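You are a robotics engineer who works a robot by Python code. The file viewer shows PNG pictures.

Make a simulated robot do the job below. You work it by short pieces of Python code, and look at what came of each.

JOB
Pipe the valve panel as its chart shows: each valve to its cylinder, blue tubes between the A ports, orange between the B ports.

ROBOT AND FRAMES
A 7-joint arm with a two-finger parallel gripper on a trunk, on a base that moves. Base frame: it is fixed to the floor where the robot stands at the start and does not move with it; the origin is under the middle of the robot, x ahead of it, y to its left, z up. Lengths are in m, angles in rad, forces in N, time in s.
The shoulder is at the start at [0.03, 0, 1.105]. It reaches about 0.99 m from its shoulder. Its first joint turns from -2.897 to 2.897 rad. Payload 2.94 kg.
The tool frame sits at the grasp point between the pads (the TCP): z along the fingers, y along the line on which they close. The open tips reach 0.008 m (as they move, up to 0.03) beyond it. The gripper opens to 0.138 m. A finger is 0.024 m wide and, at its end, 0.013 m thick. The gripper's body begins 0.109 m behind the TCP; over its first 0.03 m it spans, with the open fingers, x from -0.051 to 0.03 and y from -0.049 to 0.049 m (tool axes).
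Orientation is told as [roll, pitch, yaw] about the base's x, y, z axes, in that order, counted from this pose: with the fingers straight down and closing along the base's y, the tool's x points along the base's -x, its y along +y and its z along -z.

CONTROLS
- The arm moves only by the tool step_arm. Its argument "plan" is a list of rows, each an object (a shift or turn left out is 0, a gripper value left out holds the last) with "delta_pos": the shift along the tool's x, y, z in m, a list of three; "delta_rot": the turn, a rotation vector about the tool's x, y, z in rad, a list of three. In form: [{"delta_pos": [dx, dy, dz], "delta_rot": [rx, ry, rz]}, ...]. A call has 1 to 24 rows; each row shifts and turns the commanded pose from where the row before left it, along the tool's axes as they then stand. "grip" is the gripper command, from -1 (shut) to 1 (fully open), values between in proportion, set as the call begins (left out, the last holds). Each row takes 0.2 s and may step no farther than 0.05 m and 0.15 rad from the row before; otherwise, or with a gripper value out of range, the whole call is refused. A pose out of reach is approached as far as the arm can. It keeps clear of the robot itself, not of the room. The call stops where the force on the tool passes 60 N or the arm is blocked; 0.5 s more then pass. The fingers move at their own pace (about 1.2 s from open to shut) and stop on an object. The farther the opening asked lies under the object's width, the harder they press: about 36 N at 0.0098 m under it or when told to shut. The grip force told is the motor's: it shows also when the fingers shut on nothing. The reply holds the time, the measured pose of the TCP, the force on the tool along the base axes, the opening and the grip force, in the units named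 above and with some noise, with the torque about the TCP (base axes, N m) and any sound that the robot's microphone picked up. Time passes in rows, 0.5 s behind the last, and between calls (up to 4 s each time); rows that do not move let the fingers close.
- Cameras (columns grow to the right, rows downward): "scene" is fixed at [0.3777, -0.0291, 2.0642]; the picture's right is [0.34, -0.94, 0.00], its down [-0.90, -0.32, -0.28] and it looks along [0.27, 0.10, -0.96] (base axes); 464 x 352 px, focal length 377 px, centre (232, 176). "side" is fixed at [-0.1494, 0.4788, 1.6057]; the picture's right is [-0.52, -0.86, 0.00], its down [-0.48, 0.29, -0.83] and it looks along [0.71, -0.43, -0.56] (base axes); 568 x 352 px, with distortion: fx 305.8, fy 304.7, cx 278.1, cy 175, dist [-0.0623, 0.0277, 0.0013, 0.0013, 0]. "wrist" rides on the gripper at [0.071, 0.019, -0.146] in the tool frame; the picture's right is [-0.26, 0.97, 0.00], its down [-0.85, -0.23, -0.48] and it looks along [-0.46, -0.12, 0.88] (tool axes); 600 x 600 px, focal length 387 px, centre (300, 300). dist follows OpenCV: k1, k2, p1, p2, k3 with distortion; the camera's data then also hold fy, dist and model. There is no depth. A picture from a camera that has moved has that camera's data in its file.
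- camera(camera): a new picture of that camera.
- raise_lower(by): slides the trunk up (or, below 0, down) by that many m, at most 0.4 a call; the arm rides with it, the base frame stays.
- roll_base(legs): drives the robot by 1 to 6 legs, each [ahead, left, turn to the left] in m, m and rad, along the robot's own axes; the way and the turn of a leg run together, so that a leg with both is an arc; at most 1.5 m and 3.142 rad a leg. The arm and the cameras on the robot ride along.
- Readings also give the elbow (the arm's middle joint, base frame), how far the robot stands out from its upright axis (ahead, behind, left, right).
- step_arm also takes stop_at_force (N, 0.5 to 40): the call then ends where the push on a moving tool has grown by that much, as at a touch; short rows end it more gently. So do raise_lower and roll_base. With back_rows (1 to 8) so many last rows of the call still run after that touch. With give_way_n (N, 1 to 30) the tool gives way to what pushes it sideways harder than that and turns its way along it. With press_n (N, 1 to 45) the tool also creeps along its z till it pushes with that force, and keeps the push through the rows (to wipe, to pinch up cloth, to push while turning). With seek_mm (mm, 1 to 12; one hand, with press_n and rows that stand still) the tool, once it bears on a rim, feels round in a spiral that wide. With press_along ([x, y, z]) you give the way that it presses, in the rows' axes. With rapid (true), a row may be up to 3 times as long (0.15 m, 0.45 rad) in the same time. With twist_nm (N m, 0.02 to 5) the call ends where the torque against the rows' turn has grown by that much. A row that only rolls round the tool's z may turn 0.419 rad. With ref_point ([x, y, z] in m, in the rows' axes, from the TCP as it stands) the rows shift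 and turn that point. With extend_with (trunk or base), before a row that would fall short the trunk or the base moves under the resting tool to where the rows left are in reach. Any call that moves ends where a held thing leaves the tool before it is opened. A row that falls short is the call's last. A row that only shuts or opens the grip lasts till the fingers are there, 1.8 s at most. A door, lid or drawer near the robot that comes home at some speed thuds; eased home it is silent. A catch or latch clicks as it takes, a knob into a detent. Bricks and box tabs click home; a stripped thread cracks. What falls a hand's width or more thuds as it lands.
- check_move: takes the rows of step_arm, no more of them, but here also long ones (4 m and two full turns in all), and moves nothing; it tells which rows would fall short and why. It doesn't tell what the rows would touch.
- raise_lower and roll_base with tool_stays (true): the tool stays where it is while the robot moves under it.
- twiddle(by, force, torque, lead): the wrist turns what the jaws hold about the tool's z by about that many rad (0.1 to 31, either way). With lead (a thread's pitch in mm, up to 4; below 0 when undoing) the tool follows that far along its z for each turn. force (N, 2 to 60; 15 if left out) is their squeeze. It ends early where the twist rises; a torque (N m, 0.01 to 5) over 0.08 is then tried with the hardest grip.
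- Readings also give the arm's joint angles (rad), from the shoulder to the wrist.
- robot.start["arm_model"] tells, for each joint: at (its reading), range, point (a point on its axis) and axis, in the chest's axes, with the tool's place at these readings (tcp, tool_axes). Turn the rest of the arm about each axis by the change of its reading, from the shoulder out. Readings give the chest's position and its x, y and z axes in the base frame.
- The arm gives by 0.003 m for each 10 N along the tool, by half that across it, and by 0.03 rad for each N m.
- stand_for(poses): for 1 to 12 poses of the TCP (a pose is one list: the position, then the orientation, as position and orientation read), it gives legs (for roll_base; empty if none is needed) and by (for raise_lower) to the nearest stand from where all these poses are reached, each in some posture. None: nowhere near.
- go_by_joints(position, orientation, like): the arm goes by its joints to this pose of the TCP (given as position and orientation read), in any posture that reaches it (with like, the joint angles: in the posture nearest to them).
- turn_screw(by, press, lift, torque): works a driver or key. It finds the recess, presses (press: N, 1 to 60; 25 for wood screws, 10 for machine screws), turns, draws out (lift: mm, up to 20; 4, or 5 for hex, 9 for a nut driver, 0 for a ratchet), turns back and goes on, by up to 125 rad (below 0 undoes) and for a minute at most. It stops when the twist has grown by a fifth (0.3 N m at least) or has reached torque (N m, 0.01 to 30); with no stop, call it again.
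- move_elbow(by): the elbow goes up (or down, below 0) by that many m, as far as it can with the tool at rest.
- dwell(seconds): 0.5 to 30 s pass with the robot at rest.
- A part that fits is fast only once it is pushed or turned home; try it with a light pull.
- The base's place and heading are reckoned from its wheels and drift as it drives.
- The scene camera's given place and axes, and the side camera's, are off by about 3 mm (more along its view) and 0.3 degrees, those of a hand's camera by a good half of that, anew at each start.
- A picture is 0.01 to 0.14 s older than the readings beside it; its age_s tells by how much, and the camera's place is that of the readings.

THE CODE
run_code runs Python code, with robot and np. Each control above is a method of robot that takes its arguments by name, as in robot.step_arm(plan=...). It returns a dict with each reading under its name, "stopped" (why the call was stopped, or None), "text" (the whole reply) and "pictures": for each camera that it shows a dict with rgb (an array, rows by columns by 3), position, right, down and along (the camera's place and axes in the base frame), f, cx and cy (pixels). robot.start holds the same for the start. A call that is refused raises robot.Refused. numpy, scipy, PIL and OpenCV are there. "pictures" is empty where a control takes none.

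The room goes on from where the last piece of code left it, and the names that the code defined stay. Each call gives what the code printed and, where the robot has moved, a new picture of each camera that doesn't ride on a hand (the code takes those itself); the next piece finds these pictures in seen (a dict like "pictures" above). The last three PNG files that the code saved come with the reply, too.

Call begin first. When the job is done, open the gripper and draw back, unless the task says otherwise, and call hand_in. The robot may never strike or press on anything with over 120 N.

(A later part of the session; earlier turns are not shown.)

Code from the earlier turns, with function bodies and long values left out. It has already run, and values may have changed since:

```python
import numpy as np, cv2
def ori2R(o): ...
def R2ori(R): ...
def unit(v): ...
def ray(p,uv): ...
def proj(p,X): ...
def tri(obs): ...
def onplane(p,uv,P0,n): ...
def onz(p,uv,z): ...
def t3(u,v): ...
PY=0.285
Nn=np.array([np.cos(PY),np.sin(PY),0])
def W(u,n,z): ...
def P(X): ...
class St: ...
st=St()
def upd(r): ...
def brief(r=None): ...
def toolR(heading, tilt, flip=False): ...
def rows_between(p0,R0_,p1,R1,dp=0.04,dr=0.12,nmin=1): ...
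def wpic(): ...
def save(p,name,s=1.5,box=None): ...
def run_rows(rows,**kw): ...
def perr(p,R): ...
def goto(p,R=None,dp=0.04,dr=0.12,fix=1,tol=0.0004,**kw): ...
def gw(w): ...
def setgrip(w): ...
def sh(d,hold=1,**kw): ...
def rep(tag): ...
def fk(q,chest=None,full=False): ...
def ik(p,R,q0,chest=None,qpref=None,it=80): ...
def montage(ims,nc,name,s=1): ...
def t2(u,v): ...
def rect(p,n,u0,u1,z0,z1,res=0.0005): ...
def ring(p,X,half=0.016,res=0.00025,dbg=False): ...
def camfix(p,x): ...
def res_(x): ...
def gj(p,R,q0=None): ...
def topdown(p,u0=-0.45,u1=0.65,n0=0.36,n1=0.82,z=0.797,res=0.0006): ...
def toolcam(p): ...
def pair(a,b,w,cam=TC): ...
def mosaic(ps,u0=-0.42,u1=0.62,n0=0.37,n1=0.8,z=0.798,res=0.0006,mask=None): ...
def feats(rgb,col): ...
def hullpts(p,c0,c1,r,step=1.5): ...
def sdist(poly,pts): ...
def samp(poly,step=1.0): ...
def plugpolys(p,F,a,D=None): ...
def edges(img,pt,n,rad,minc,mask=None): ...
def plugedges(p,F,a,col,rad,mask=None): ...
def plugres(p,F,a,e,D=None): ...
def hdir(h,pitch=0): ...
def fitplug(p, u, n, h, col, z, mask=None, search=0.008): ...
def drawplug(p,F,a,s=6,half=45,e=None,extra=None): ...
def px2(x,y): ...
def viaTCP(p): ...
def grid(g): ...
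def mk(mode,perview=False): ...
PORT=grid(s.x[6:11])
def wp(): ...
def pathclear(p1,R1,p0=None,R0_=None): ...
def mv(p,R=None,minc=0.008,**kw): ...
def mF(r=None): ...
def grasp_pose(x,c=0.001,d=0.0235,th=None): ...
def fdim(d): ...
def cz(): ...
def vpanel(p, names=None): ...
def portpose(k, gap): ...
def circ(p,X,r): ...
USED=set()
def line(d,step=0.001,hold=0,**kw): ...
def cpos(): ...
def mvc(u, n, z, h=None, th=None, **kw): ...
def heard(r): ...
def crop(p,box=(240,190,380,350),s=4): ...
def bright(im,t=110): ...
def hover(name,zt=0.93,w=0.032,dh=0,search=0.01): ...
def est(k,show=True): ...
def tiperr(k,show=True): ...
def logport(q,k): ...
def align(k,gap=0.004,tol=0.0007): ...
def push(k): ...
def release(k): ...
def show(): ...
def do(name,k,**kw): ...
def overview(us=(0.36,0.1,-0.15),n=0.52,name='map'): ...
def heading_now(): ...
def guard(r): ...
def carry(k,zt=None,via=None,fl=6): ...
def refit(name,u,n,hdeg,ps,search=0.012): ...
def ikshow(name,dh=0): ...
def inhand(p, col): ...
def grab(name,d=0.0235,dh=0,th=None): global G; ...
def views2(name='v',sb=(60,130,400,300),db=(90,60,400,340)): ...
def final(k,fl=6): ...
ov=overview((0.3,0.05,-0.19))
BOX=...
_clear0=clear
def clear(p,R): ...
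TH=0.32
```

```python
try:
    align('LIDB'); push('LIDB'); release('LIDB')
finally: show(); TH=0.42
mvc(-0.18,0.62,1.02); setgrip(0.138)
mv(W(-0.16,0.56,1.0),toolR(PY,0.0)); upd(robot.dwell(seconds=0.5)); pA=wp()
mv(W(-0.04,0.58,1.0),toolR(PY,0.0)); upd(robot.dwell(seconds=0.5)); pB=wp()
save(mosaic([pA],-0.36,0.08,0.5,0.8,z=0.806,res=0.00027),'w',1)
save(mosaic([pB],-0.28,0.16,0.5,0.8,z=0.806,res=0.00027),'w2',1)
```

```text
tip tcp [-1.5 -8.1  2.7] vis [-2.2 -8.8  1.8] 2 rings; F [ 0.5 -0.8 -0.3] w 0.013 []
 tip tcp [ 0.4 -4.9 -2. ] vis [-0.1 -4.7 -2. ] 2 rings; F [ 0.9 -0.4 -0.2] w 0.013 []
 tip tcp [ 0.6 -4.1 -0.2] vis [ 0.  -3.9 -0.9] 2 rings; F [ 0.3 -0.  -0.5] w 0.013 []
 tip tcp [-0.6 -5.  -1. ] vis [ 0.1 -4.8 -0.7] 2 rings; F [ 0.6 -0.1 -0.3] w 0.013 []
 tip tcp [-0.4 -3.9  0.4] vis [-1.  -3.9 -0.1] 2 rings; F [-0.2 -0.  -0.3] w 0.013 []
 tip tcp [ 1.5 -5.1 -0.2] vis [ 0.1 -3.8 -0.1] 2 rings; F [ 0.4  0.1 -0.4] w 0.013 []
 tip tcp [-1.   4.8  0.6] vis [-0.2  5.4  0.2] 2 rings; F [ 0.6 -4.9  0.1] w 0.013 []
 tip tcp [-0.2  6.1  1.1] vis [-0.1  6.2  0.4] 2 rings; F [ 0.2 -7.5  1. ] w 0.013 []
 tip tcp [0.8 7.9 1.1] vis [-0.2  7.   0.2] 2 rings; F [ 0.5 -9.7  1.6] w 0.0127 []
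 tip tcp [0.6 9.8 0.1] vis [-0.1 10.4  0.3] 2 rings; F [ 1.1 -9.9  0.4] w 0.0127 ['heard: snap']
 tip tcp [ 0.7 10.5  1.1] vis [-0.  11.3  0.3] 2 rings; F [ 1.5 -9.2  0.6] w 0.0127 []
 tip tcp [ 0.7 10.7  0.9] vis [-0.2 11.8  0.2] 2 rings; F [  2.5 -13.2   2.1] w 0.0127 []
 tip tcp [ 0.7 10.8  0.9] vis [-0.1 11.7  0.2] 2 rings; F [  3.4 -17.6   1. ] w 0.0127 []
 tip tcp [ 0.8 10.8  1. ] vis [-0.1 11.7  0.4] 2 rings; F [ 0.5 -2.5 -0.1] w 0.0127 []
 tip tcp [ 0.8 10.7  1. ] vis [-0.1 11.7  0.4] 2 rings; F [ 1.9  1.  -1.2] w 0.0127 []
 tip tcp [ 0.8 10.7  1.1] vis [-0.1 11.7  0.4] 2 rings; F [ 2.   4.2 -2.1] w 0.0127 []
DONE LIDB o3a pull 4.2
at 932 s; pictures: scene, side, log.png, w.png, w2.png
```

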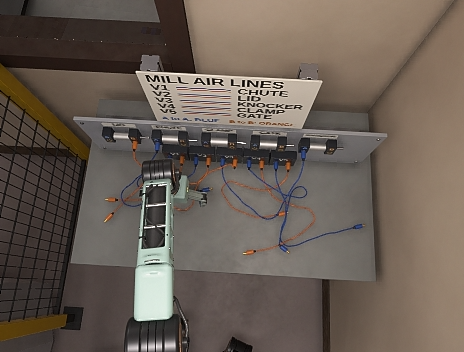

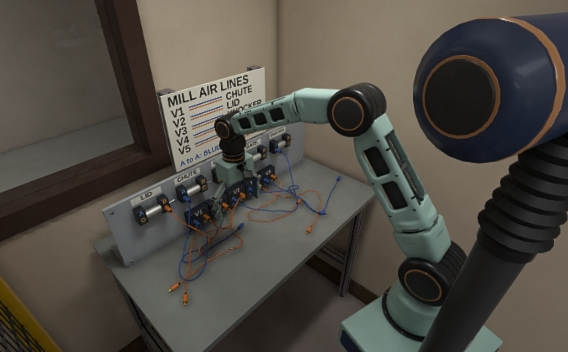

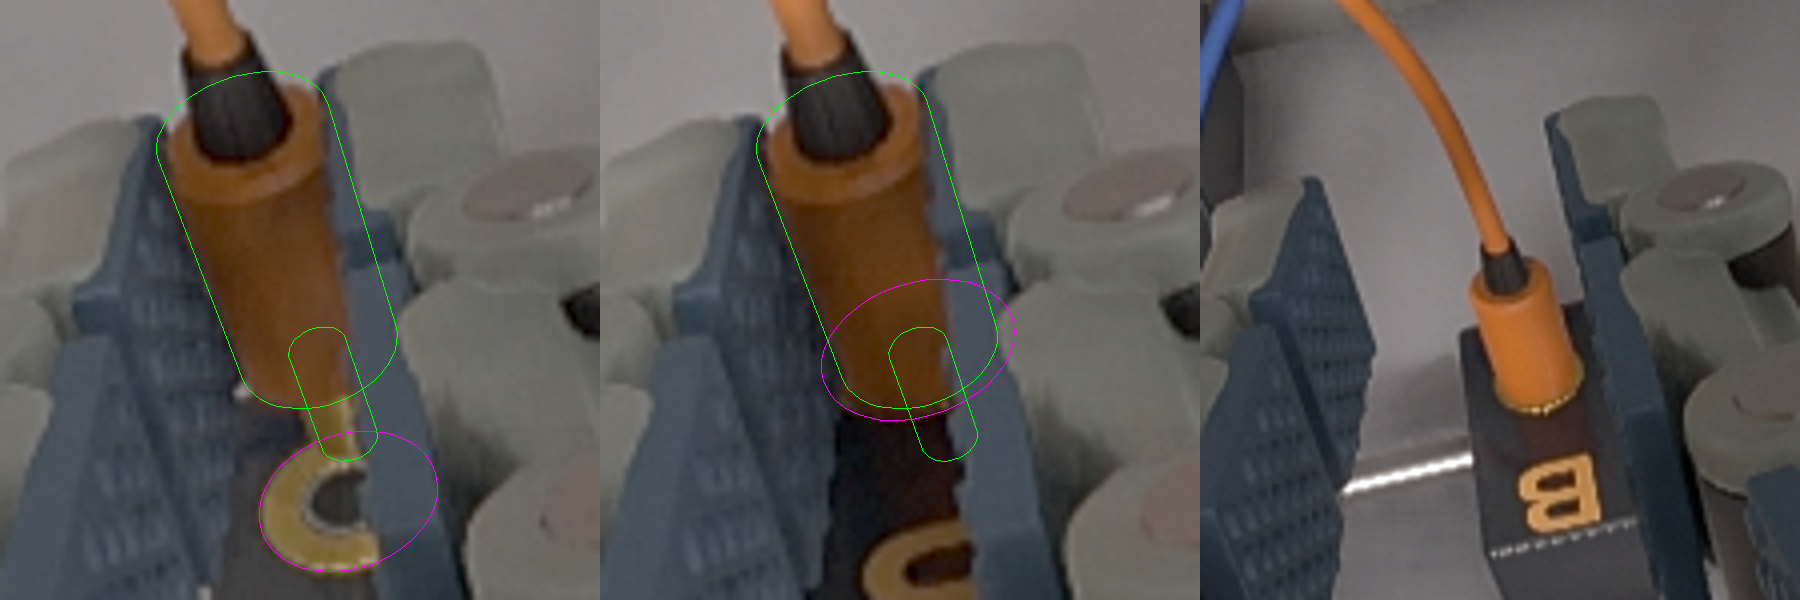

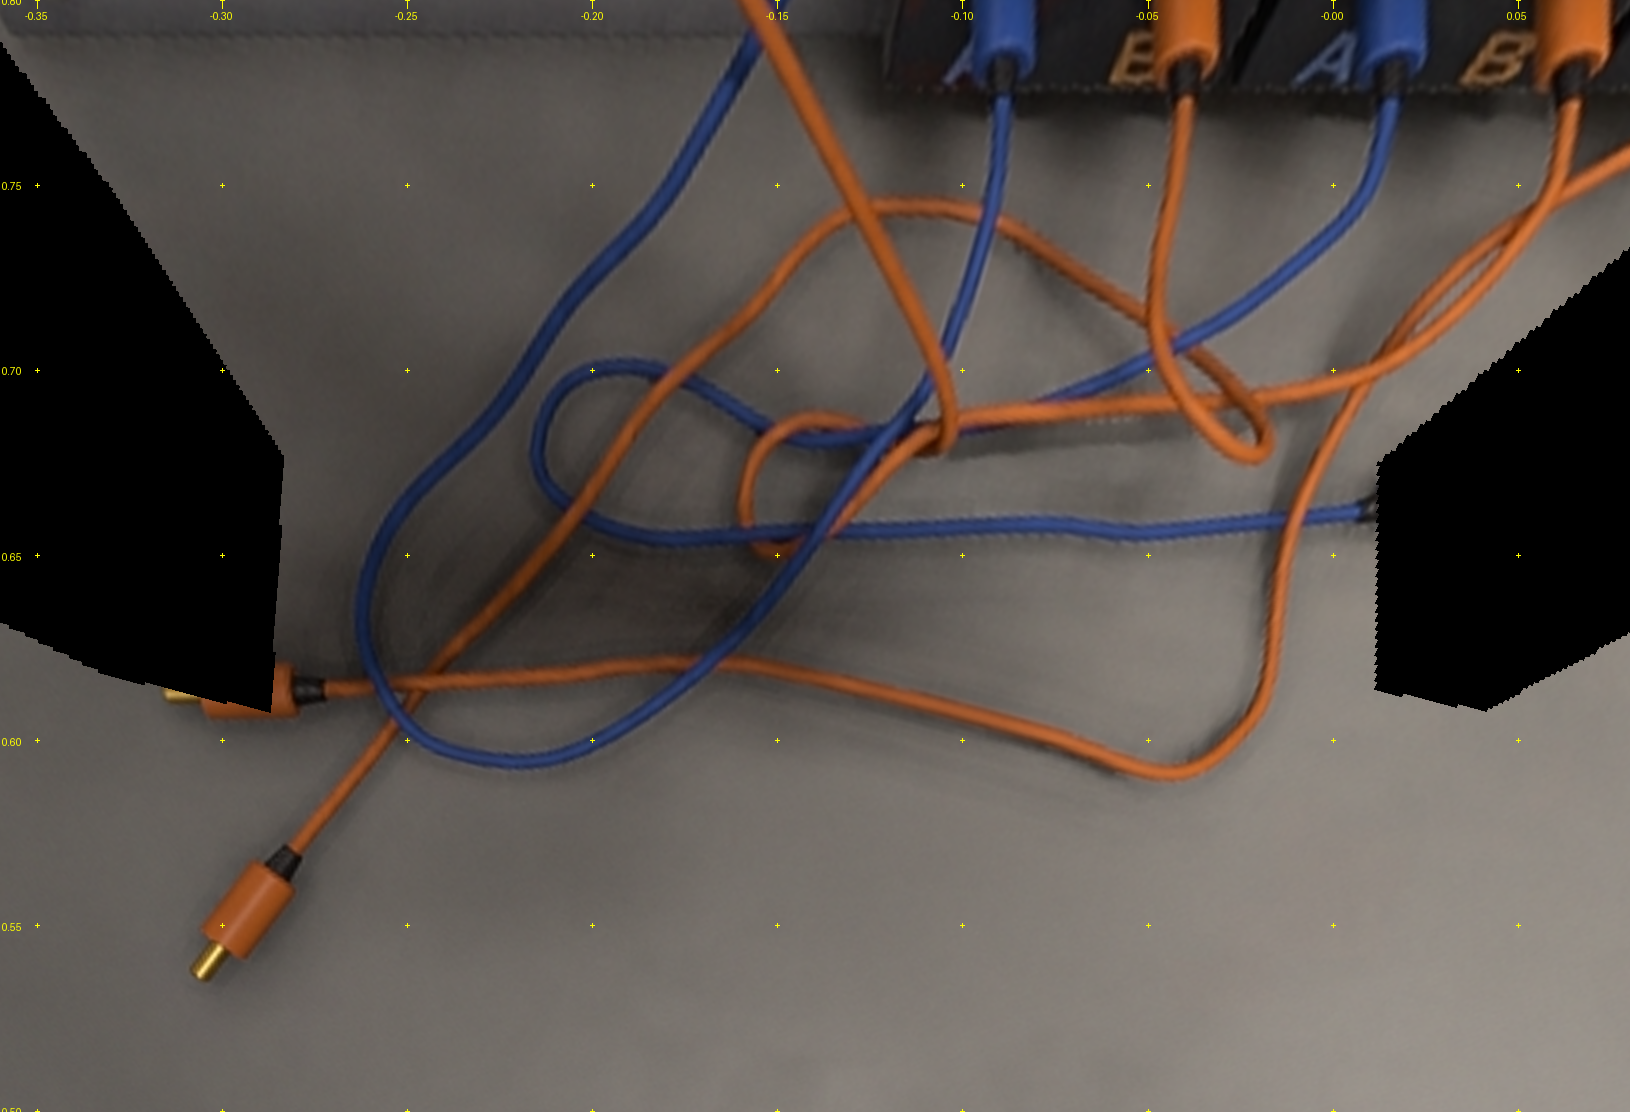

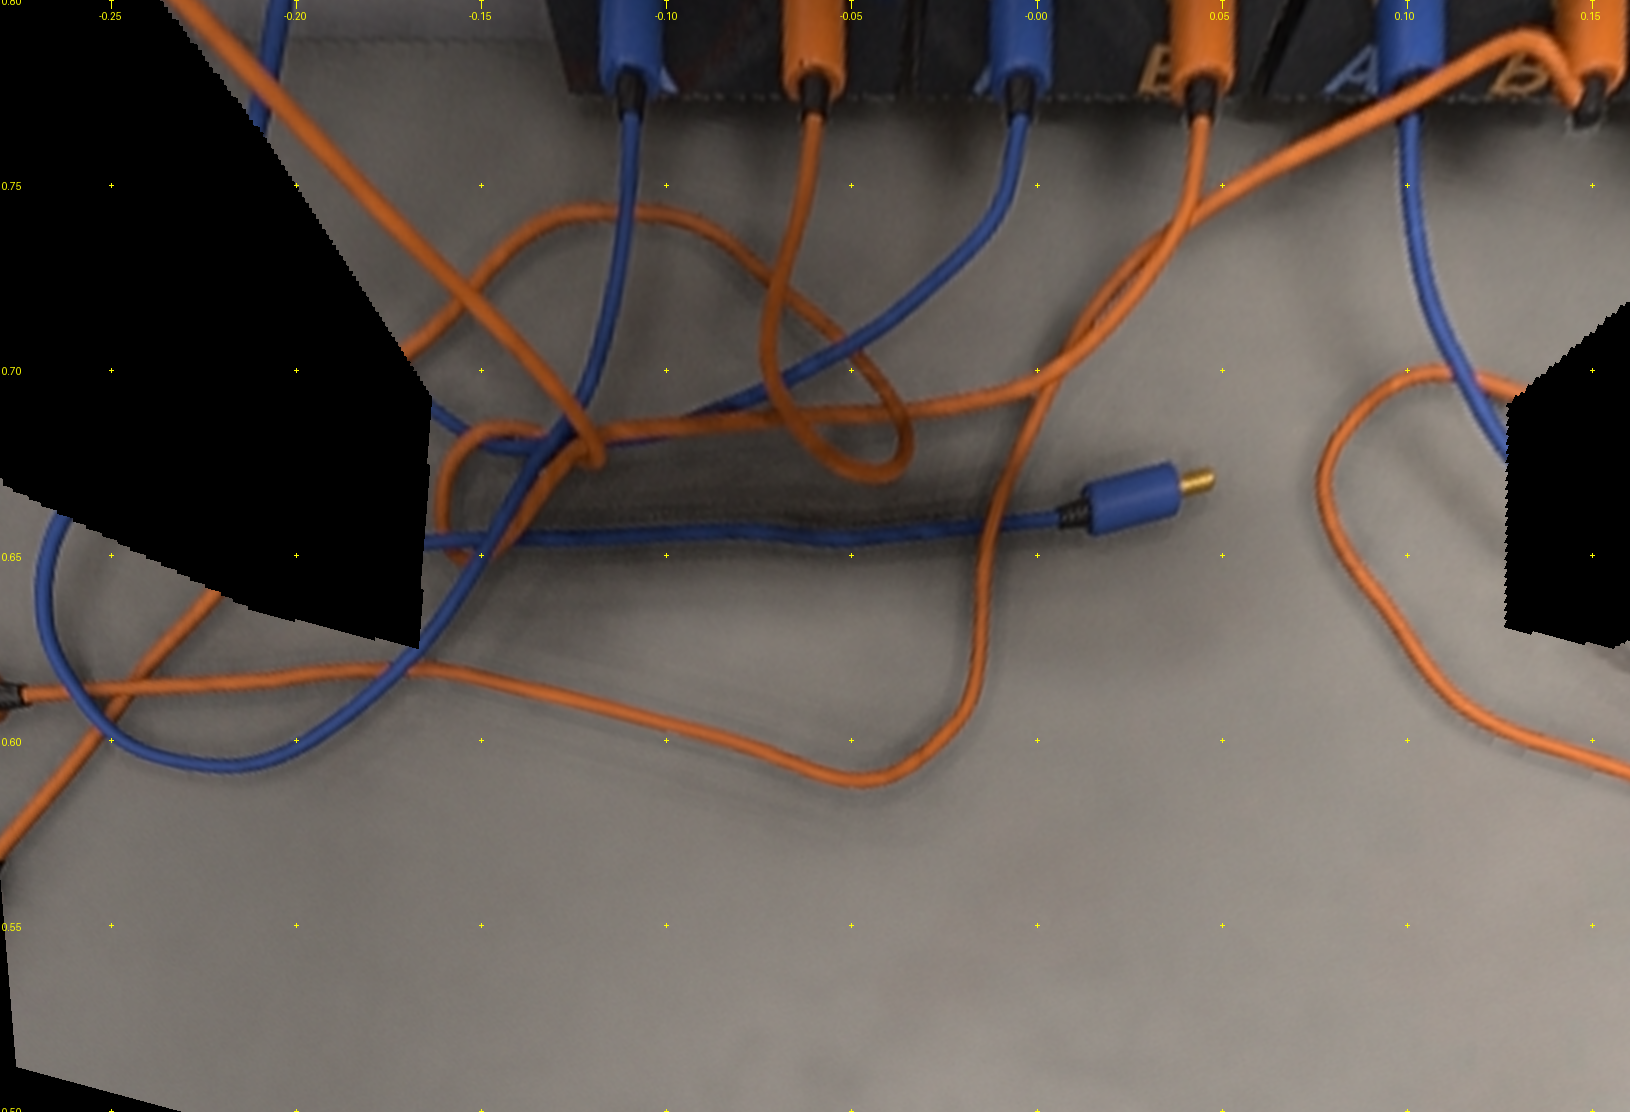

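```python
refit('o5b',-0.295,0.613,90,ov)
TH=0.6; ikshow('o5b')
D=np.radians
try:
    gj(W(-0.15,0.55,1.03),toolR(PY+0.9,0.35))
    hover('o5b',zt=0.97); grab('o5b',d=0.024*np.cos(TH)+0.0018)
    kw=dict(dp=0.02,stop_at_force=5)
    guard(mvc(-0.27,0.53,0.835,D(95),**kw)); guard(mvc(-0.18,0.5,0.87,D(95),**kw)); print(st.q)
finally: show()
views2()
```

```text
o5b [-0.2918  0.6123] 88.8 rms 0.36
o5b {'panel': 0.1, 'wall': 0.653, 'fence': 0.154, 'table': 0.056, 'plugs': 0.066}
   [-0.86  1.08 -0.6   1.36  1.35  1.13 -2.11] 0.0
   [-0.5   0.99  0.    1.36  0.83  0.83 -1.92] 0.0
   [-0.14  1.08  0.6   1.36  0.11  0.68 -1.49] 0.0
clear at grasp {'panel': 0.1, 'wall': 0.653, 'fence': 0.154, 'table': 0.056, 'plugs': 0.066} hover {'panel': 0.1, 'wall': 0.653, 'fence': 0.154, 'table': 0.091, 'plugs': 0.066}
hover fit [-0.2933  0.6158  1.5772] moved [-1.5  3.5  1.6] rms 0.37 93 18 q [-0.325  0.946  0.295  1.363  0.508  0.78  -1.698]
  along 0.5 side 1.9 height 8.7 yaw 0.2 F [0.2 0.4 0.1]
  along -0.9 side -0.9 height 3.2 yaw -0.1 F [-0.   0.2  0.2]
  along 0.7 side -0.2 height 1.7 yaw 0.0 F [ 0.4 -0.  -0.3]
held 0.0129 0.0129 [-0.0088  0.      0.0369] [-0.8276  0.      0.5613] slide 0.2 mm (score 50)
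[-0.042  0.665  0.389  1.833  0.543  0.766 -2.002]
at 955 s; pictures: scene, side, log.png, v1.png, v2.png
```

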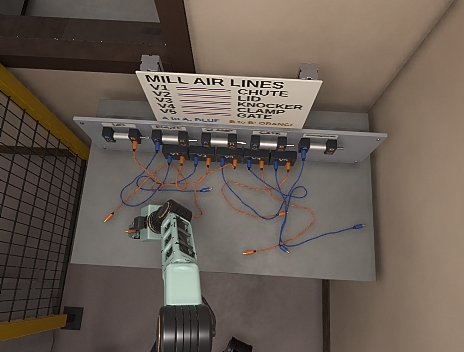

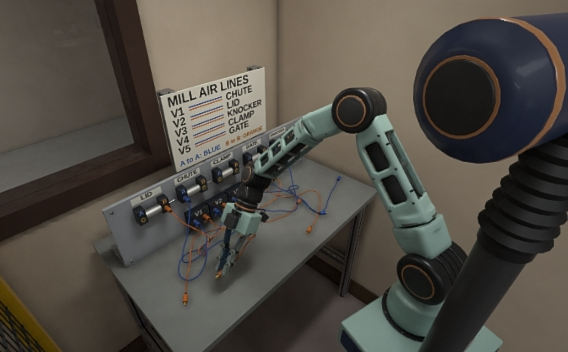

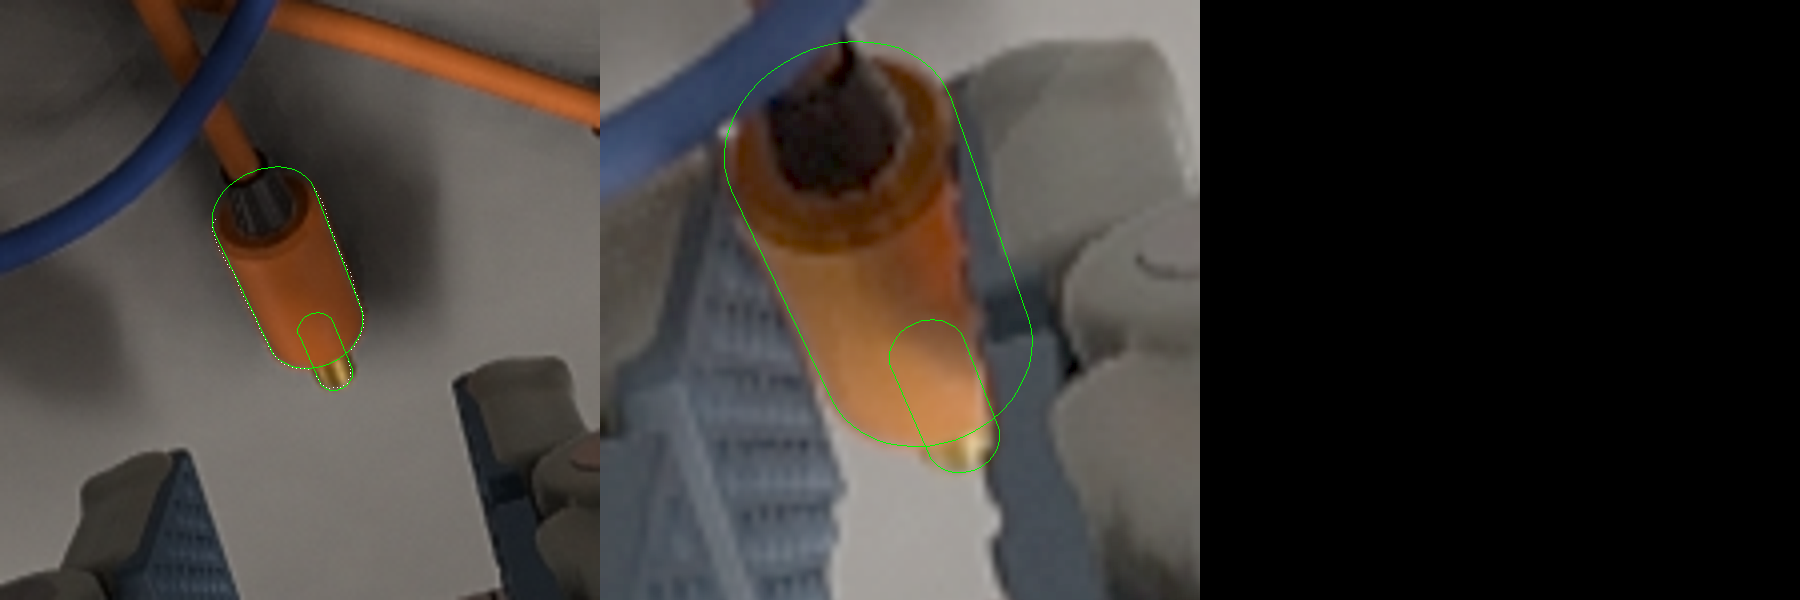

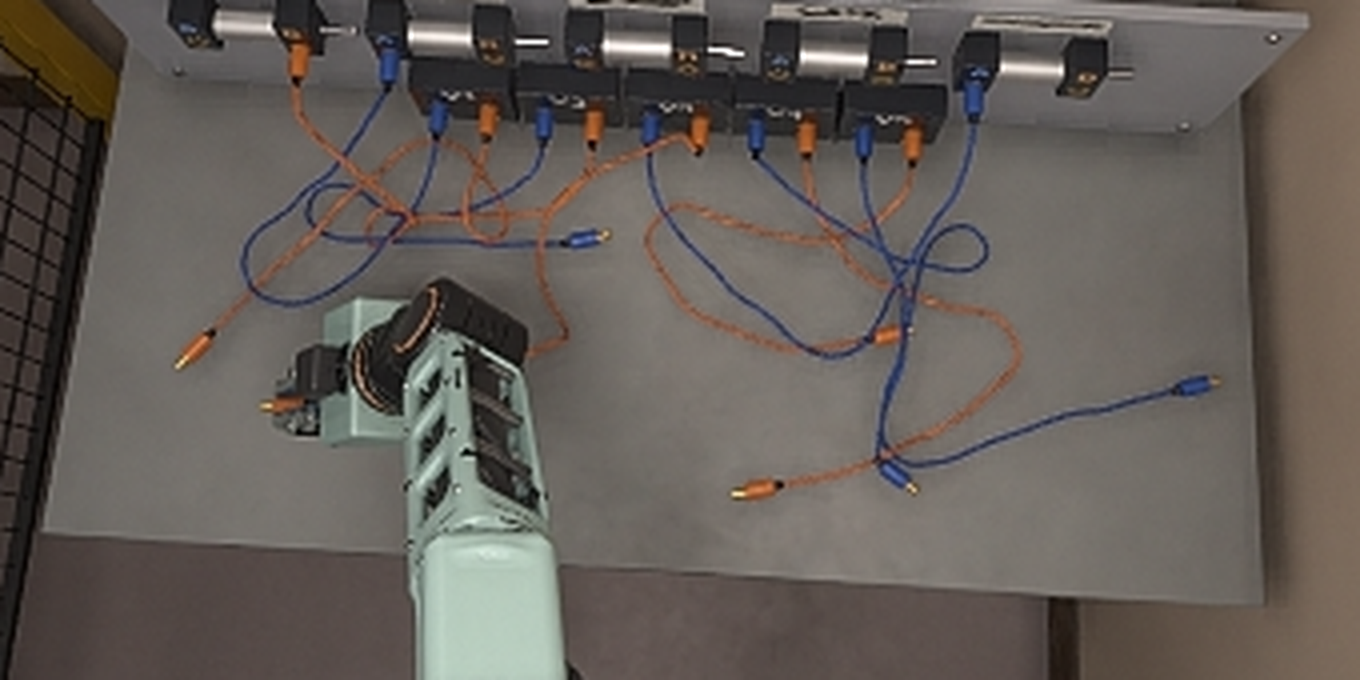

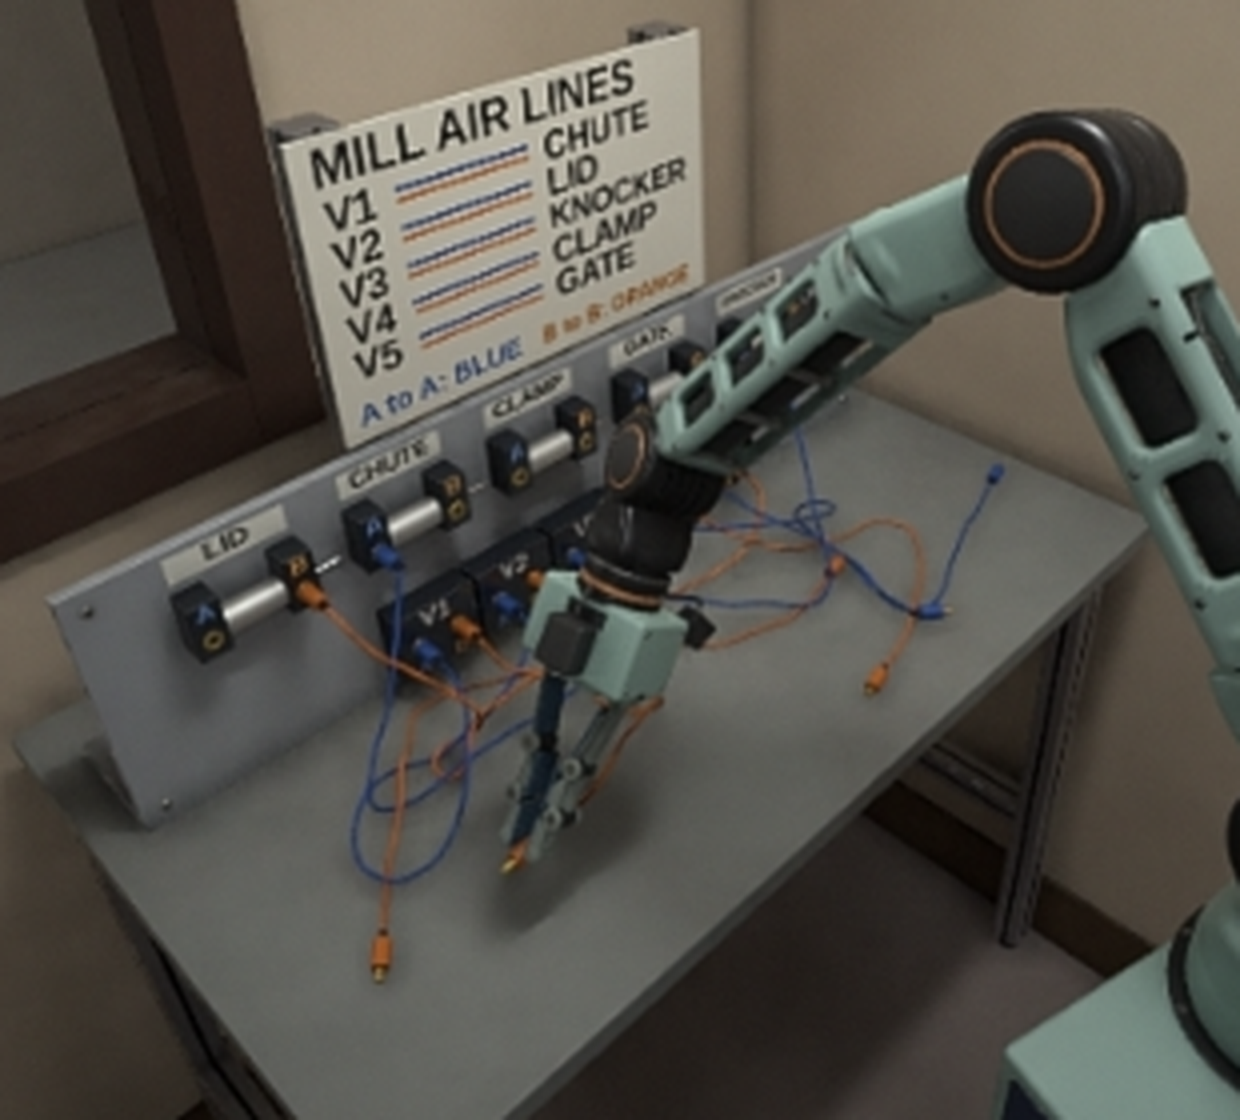

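```python
try:
    guard(mvc(-0.05,0.52,1.05,D(75),**kw)); guard(mvc(0.16,0.57,1.12,D(35),**kw)); print(st.q)
    guard(mvc(0.37,0.63,1.05,0,**kw)); print(st.q)
    upd(robot.raise_lower(by=0.05,tool_stays=True)); print(st.q,st.last['chest position'])
    final('KNOCKERB',5)
    tp,tR=portpose('KNOCKERB',-0.026); print(robot.check_move(plan=rows_between(st.p,st.R,tp,tR))['text'])
    align('KNOCKERB'); push('KNOCKERB'); release('KNOCKERB')
finally: show(); TH=0.42
ov=overview((0.36,0.12,-0.15)); print(st.q)
```

```text
[ 0.33   0.279  0.098  1.585  0.588  1.084 -1.367]
[ 0.337  0.593 -0.099  1.312  0.588  0.838 -1.   ]
[ 0.344  0.634 -0.087  1.388  0.649  0.738 -1.089] [0.0003, 0.0009, 1.154]
at KNOCKERB q [ 0.316  1.014 -0.101  0.908  0.614  0.806 -0.972] {'panel': 0.092, 'wall': 0.14, 'fence': 0.775, 'table': 0.229, 'plugs': 0.061} F [ 0.  -0.5 -0.1]
every row is in reach
 tip tcp [ -1.4 -12.    3.7] vis [ -1.4 -11.8   2.9] 0 rings; F [ 0.  -0.5 -0.1] w 0.0129 []
 tip tcp [ 0.5 -2.3 -2. ] vis [ 0.4 -1.6 -2.1] 0 rings; F [0.  0.2 0.1] w 0.0129 []
 tip tcp [ 1.  -4.3 -0.2] vis [ 0.5 -4.1 -0.1] 0 rings; F [-0.   0.1  0.2] w 0.0129 []
 tip tcp [ 0.7  6.5 -0.8] vis [ 0.5  7.1 -1.1] 0 rings; F [-1.1 -5.9  0. ] w 0.0134 []
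 tip tcp [ 1.1  7.  -1.1] vis [ 0.9  7.7 -0.5] 0 rings; F [-2.8 -8.3  0.8] w 0.0134 []
 tip tcp [ 0.9  8.3 -0.5] vis [ 0.7  8.7 -0.8] 0 rings; F [ -2.9 -10.7   1. ] w 0.0134 []
 tip tcp [ 0.8  8.8 -0.5] vis [ 1.3  8.8 -0.5] 0 rings; F [ -3.2 -12.5   1.4] w 0.0134 []
 tip tcp [ 0.9 12.3 -0.5] vis [ 0.3 12.2 -0.1] 0 rings; F [ -3.1 -10.3   0.6] w 0.0134 ['heard: snap']
 tip tcp [ 0.9 12.4 -0.5] vis [ 0.3 12.2 -0.1] 0 rings; F [ -3.6 -13.5   1.7] w 0.0134 []
 tip tcp [ 0.7 12.5 -0.9] vis [ 0.7 12.3 -1. ] 0 rings; F [ -4.9 -18.6   1.6] w 0.0134 []
 tip tcp [ 0.4 12.1 -0.6] vis [ 0.5 12.6 -0.6] 0 rings; F [-1.  -2.9  0.2] w 0.0134 []
 tip tcp [ 0.4 12.1 -0.5] vis [ 0.8 12.2 -0.8] 0 rings; F [ 0.   1.6 -0.2] w 0.0134 []
 tip tcp [ 0.3 12.1 -0.6] vis [ 0.3 12.7 -1.4] 0 rings; F [0.1 5.  0.6] w 0.0134 []
DONE KNOCKERB o5b pull 5.0
[-0.738  0.567 -0.229  1.473  0.161  1.229  0.182]
at 1020 s; pictures: scene, side, log.png, map.png
```

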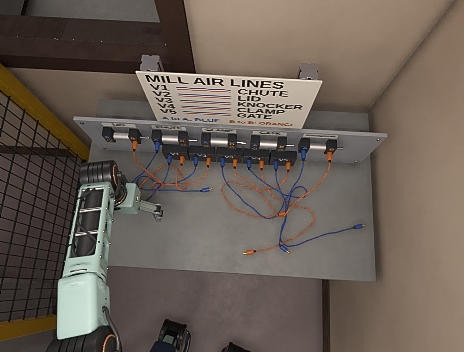

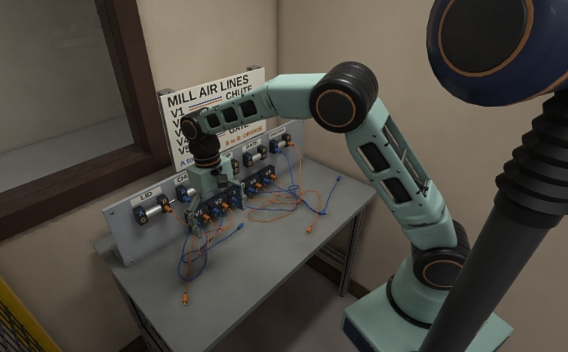

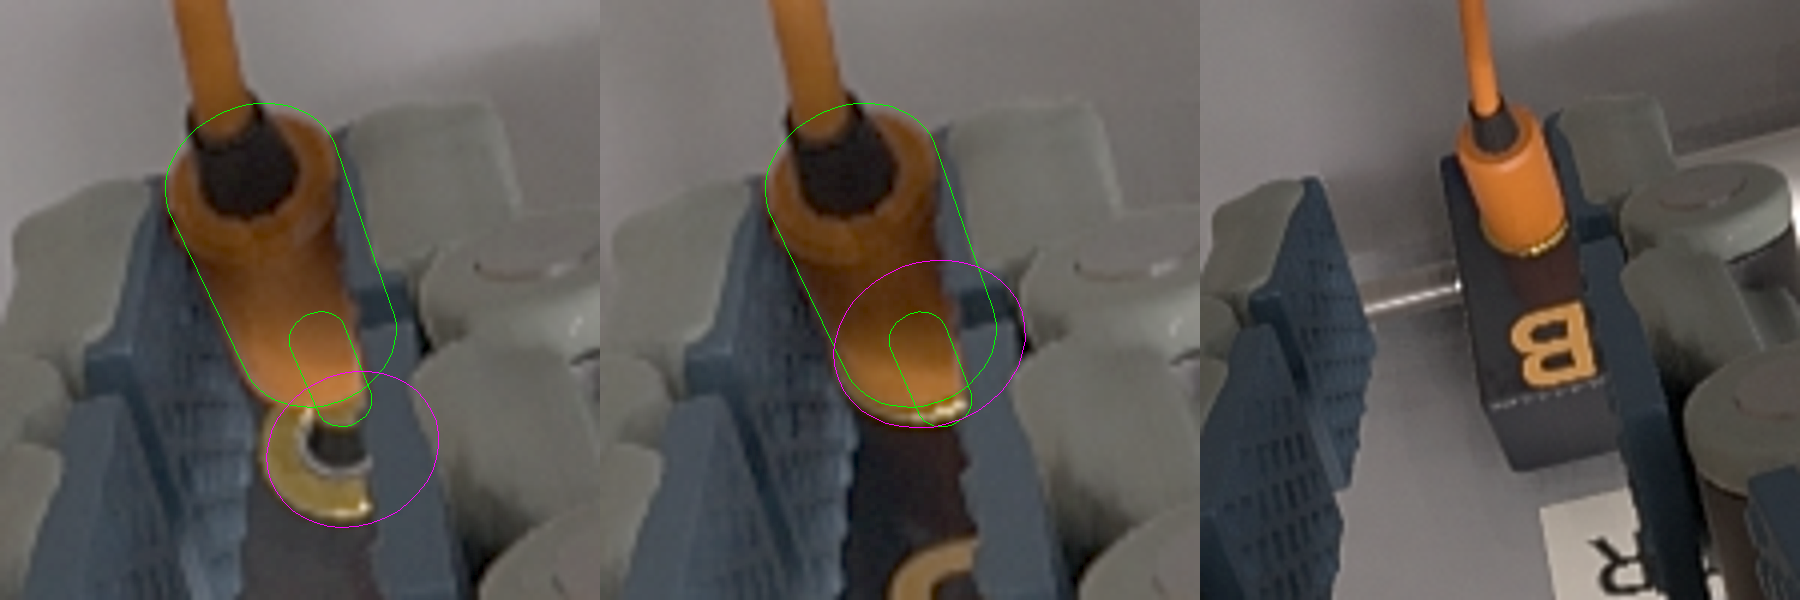

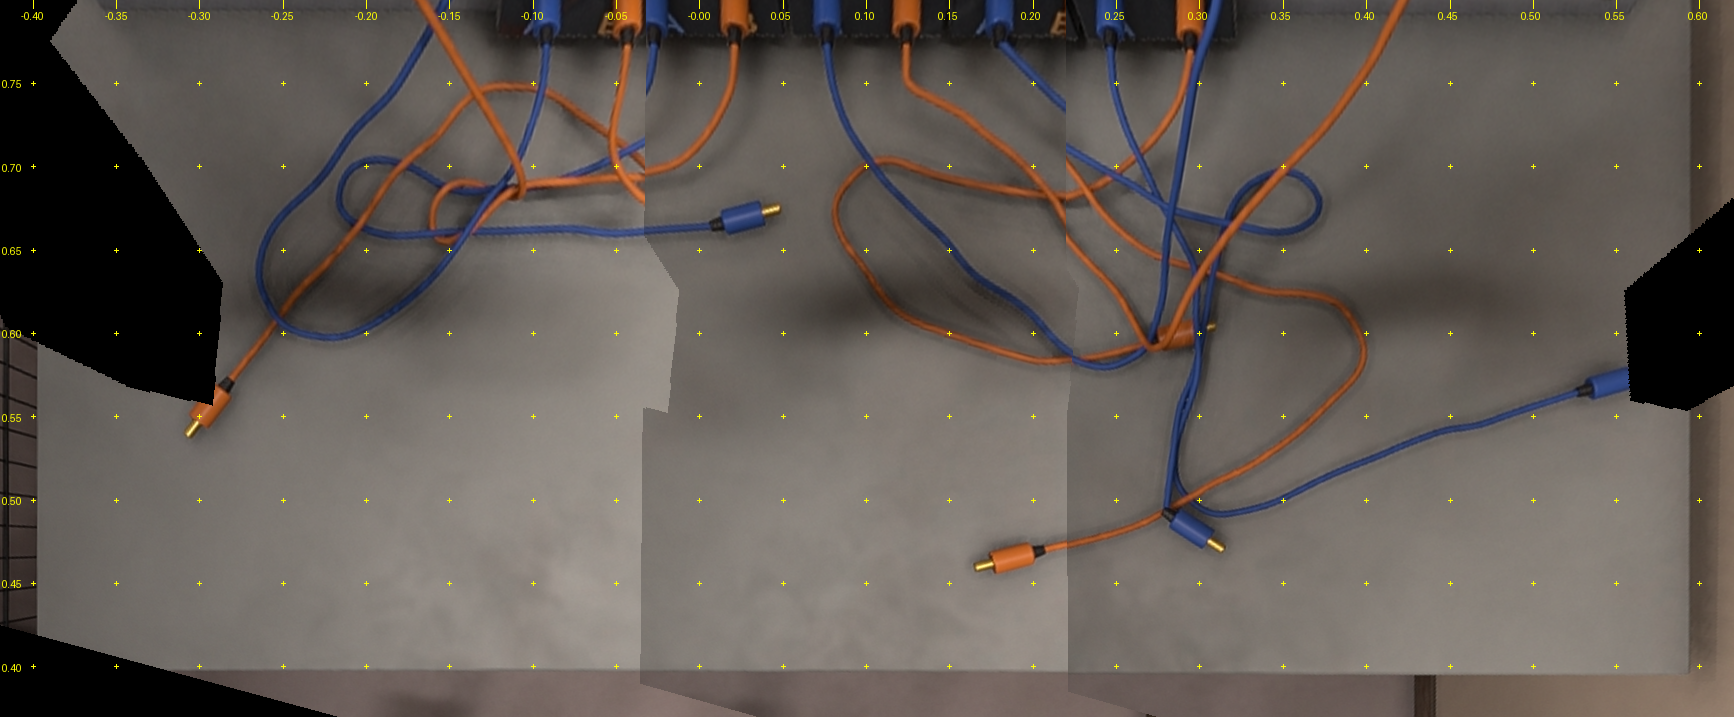

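```python
refit('b1b',0.026,0.67,-75,ov); ikshow('b1b')
try:
    hover('b1b',zt=0.97); grab('b1b')
    carry('LIDA',via=[(-0.06,0.6,0.95),(-0.2,0.6,0.99),(-0.27,0.65,0.99)],fl=5)
finally: show()
views2()
```

```text
b1b [0.0258 0.6681] -74.9 rms 0.35
b1b {'panel': 0.047, 'wall': 0.558, 'fence': 0.247, 'table': 0.062, 'plugs': 0.027}
   [-0.78  1.18 -0.6   1.23  0.18  0.8   1.42] 0.0
   [-0.45  1.09 -0.    1.23 -0.56  0.86  1.85] 0.0
   [-0.12  1.18  0.6   1.23 -1.16  1.11  2.1 ] 0.0
clear at grasp {'panel': 0.047, 'wall': 0.558, 'fence': 0.247, 'table': 0.062, 'plugs': 0.027} hover {'panel': 0.047, 'wall': 0.558, 'fence': 0.247, 'table': 0.097, 'plugs': 0.037}
hover fit [ 0.0231  0.6679 -1.3114] moved [-2.7 -0.3 -0.3] rms 0.33 95 22 q [-0.808  1.126 -0.646  1.255  0.201  0.838  1.393]
  along 2.4 side -3.5 height 10.2 yaw -0.5 F [ 0.  -0.3 -0.3]
  along -0.3 side -0.7 height 3.4 yaw -0.4 F [ 0.1  0.3 -0.2]
  along -0.2 side 0.5 height 2.3 yaw -0.5 F [0.9 0.2 2.7]
  along 0.2 side 0.4 height 1.6 yaw -0.4 F [0.3 0.3 0.3]
held 0.0131 0.0131 [-0.012   0.      0.0324] [-0.9143  0.      0.4051] slide -0.0 mm (score 90)
at LIDA q [-0.857  0.918 -0.255  1.045  0.038  0.812  0.428] {'panel': 0.065, 'wall': 0.817, 'fence': 0.098, 'table': 0.233, 'plugs': 0.057} F [ 0.3 -0.3 -0.4]
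at 1058 s; pictures: scene, side, log.png, v1.png, v2.png
```

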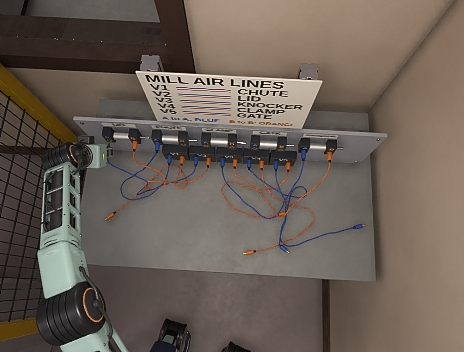

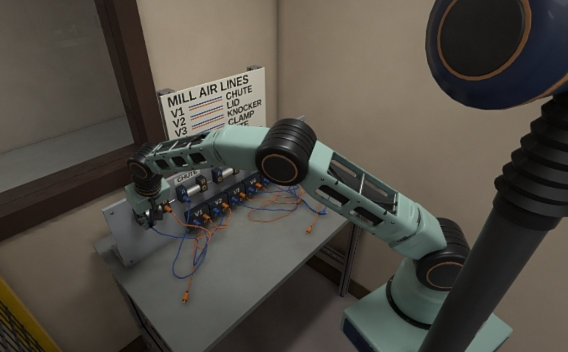

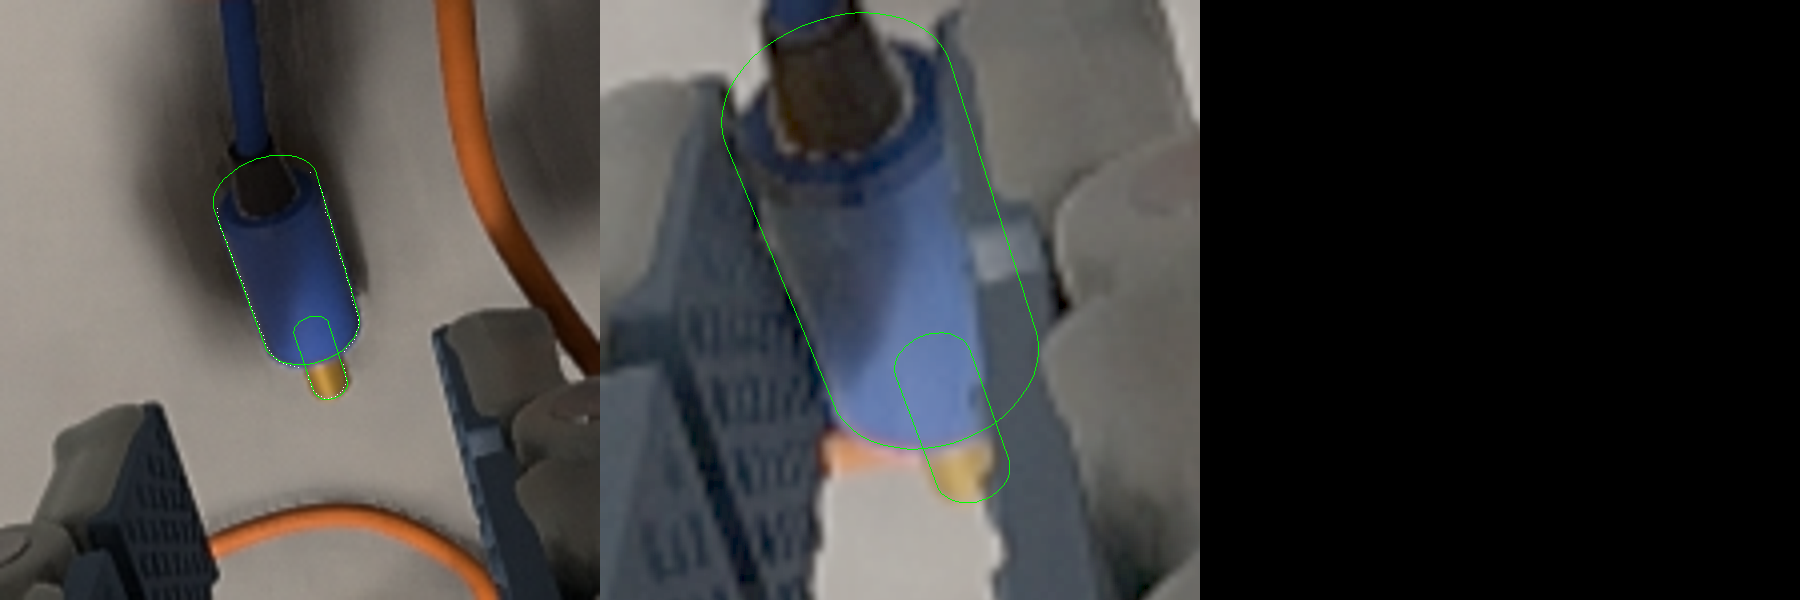

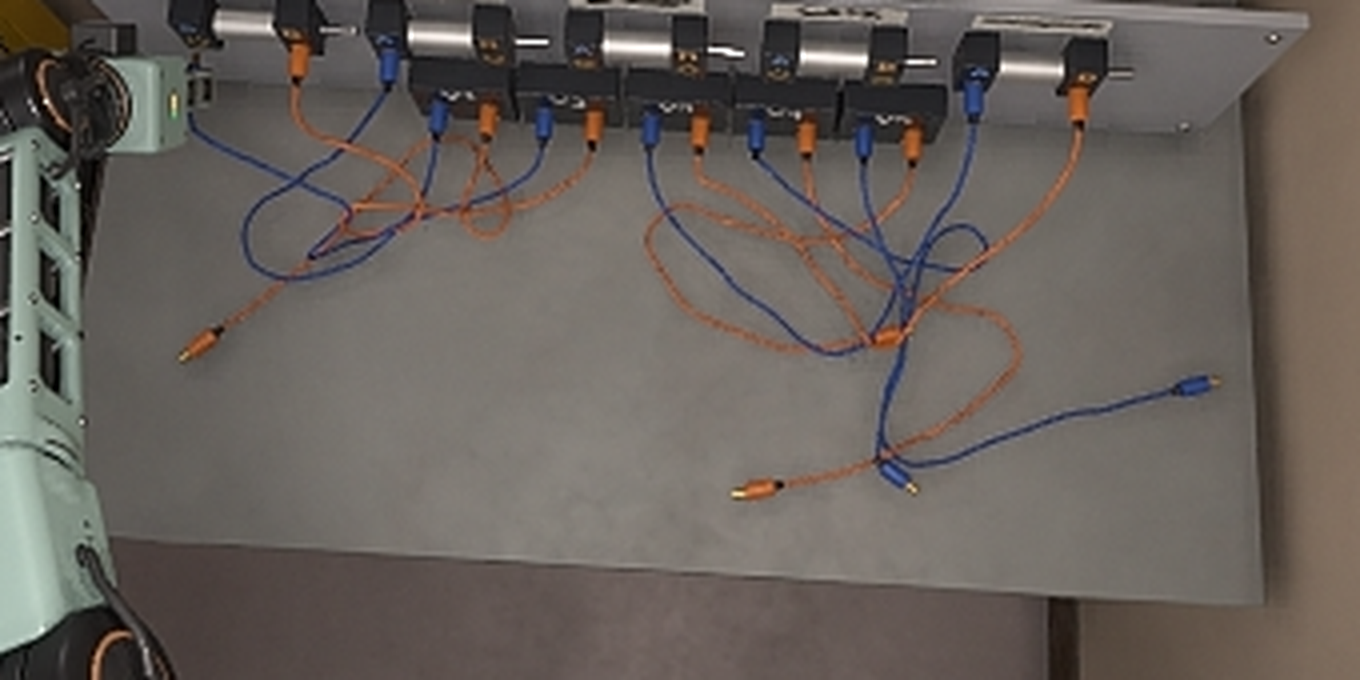

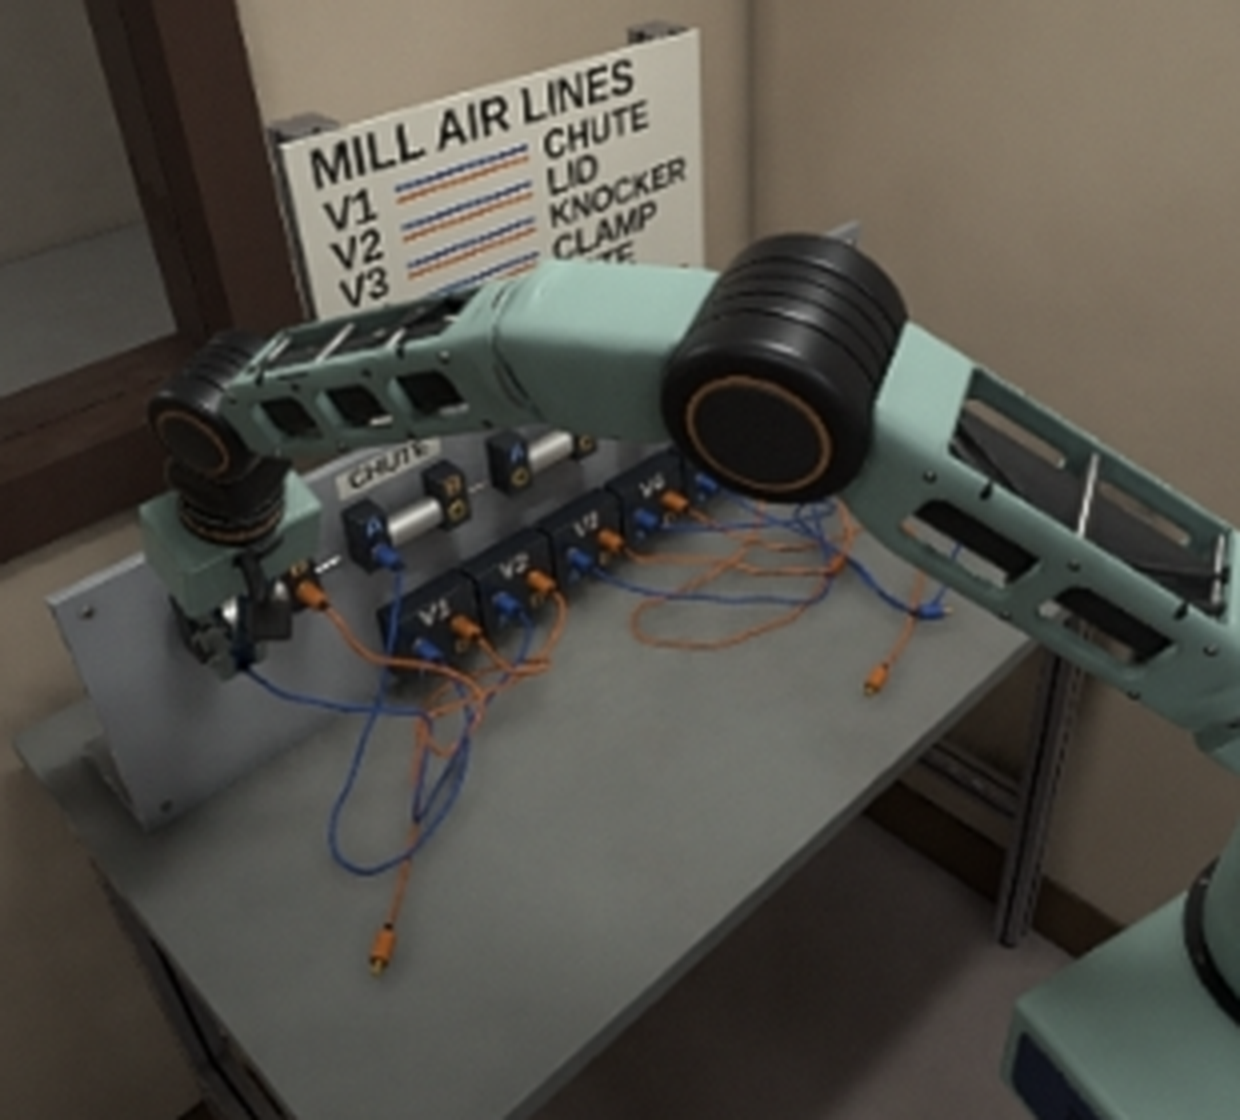

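```python
try:
    align('LIDA'); push('LIDA'); release('LIDA')
finally: show()
mvc(-0.2,0.6,1.03); setgrip(0.138)
gj(W(-0.18,0.55,1.0),toolR(PY,0.0)); upd(robot.dwell(seconds=0.5)); pA=wp()
save(mosaic([pA],-0.36,0.08,0.5,0.8,z=0.806,res=0.00027),'w',1)
refit('o4b',-0.289,0.557,133,[pA]); ikshow('o4b')
```

```text
tip tcp [  0.7 -10.7   2.2] vis [  0.3 -10.1   2.3] 0 rings; F [ 0.3 -0.3 -0.4] w 0.0131 []
 tip tcp [ 0.9 -4.6 -1.6] vis [ 0.1 -4.4 -2.5] 0 rings; F [ 0.3 -0.3 -0.6] w 0.0131 []
 tip tcp [ 1.9 -5.1  0.8] vis [ 1.6 -3.8  0.4] 0 rings; F [ 0.3  0.1 -0.7] w 0.0131 []
 tip tcp [ 0.4 -3.9  0.3] vis [ 0.1 -3.4  0.2] 0 rings; F [ 0.4 -0.4 -0.3] w 0.0131 []
 tip tcp [ 0.6  3.7 -0.4] vis [ 0.3  4.  -0.1] 0 rings; F [ 1.1 -2.3  1.6] w 0.0131 []
 tip tcp [ 0.7  4.1 -0.5] vis [ 0.3  4.5 -0. ] 0 rings; F [ 1.5 -6.   1.7] w 0.0131 []
 tip tcp [0.5 4.8 1.1] vis [-0.   5.4  1.2] 0 rings; F [ 1.  -8.3  2. ] w 0.0131 []
 tip tcp [-0.7  6.   0.7] vis [-0.1  6.2  0.4] 0 rings; F [  2.4 -10.3   1.7] w 0.0131 []
 tip tcp [-0.6  6.4  0.7] vis [-0.4  6.3  0.4] 0 rings; F [  1.5 -11.7   2.2] w 0.0131 []
 tip tcp [0.2 8.5 0.1] vis [0.2 9.3 0.6] 0 rings; F [ 1.1 -9.3  1.6] w 0.0131 ['heard: snap']
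 tip tcp [ 0.1 10.7 -0.3] vis [ 0.1 10.   0.1] 0 rings; F [  1.3 -10.7   1.1] w 0.0131 []
 tip tcp [ 0.3 10.7 -0.3] vis [-0.1 11.  -0.2] 0 rings; F [  1.3 -14.6   1.2] w 0.0131 []
 tip tcp [ 0.2 10.7 -0.2] vis [-0.1 10.1  0. ] 0 rings; F [ 1.1 -3.1  1.2] w 0.0127 []
 tip tcp [ 0.2 10.6 -0.2] vis [-0.2 10.6  0.1] 0 rings; F [ 0.4 -0.7  1. ] w 0.0127 []
 tip tcp [ 0.4 10.6 -0.2] vis [-0.2 10.2 -0. ] 0 rings; F [-0.6  3.1  0.8] w 0.0127 []
DONE LIDA b1b pull 3.1
o4b [-0.2887  0.5588] 132.3 rms 0.42
o4b {'panel': 0.071, 'wall': 0.713, 'fence': 0.104, 'table': 0.062, 'plugs': 0.046}
   [-0.89  1.26 -0.6   1.04  0.99  1.33 -2.43] 0.0
   [-0.61  1.17  0.    1.04  0.42  1.15 -2.2 ] 0.0
   [-0.33  1.26  0.6   1.03 -0.21  1.11 -1.89] 0.0
at 1084 s; pictures: scene, side, log.png, w.png
```

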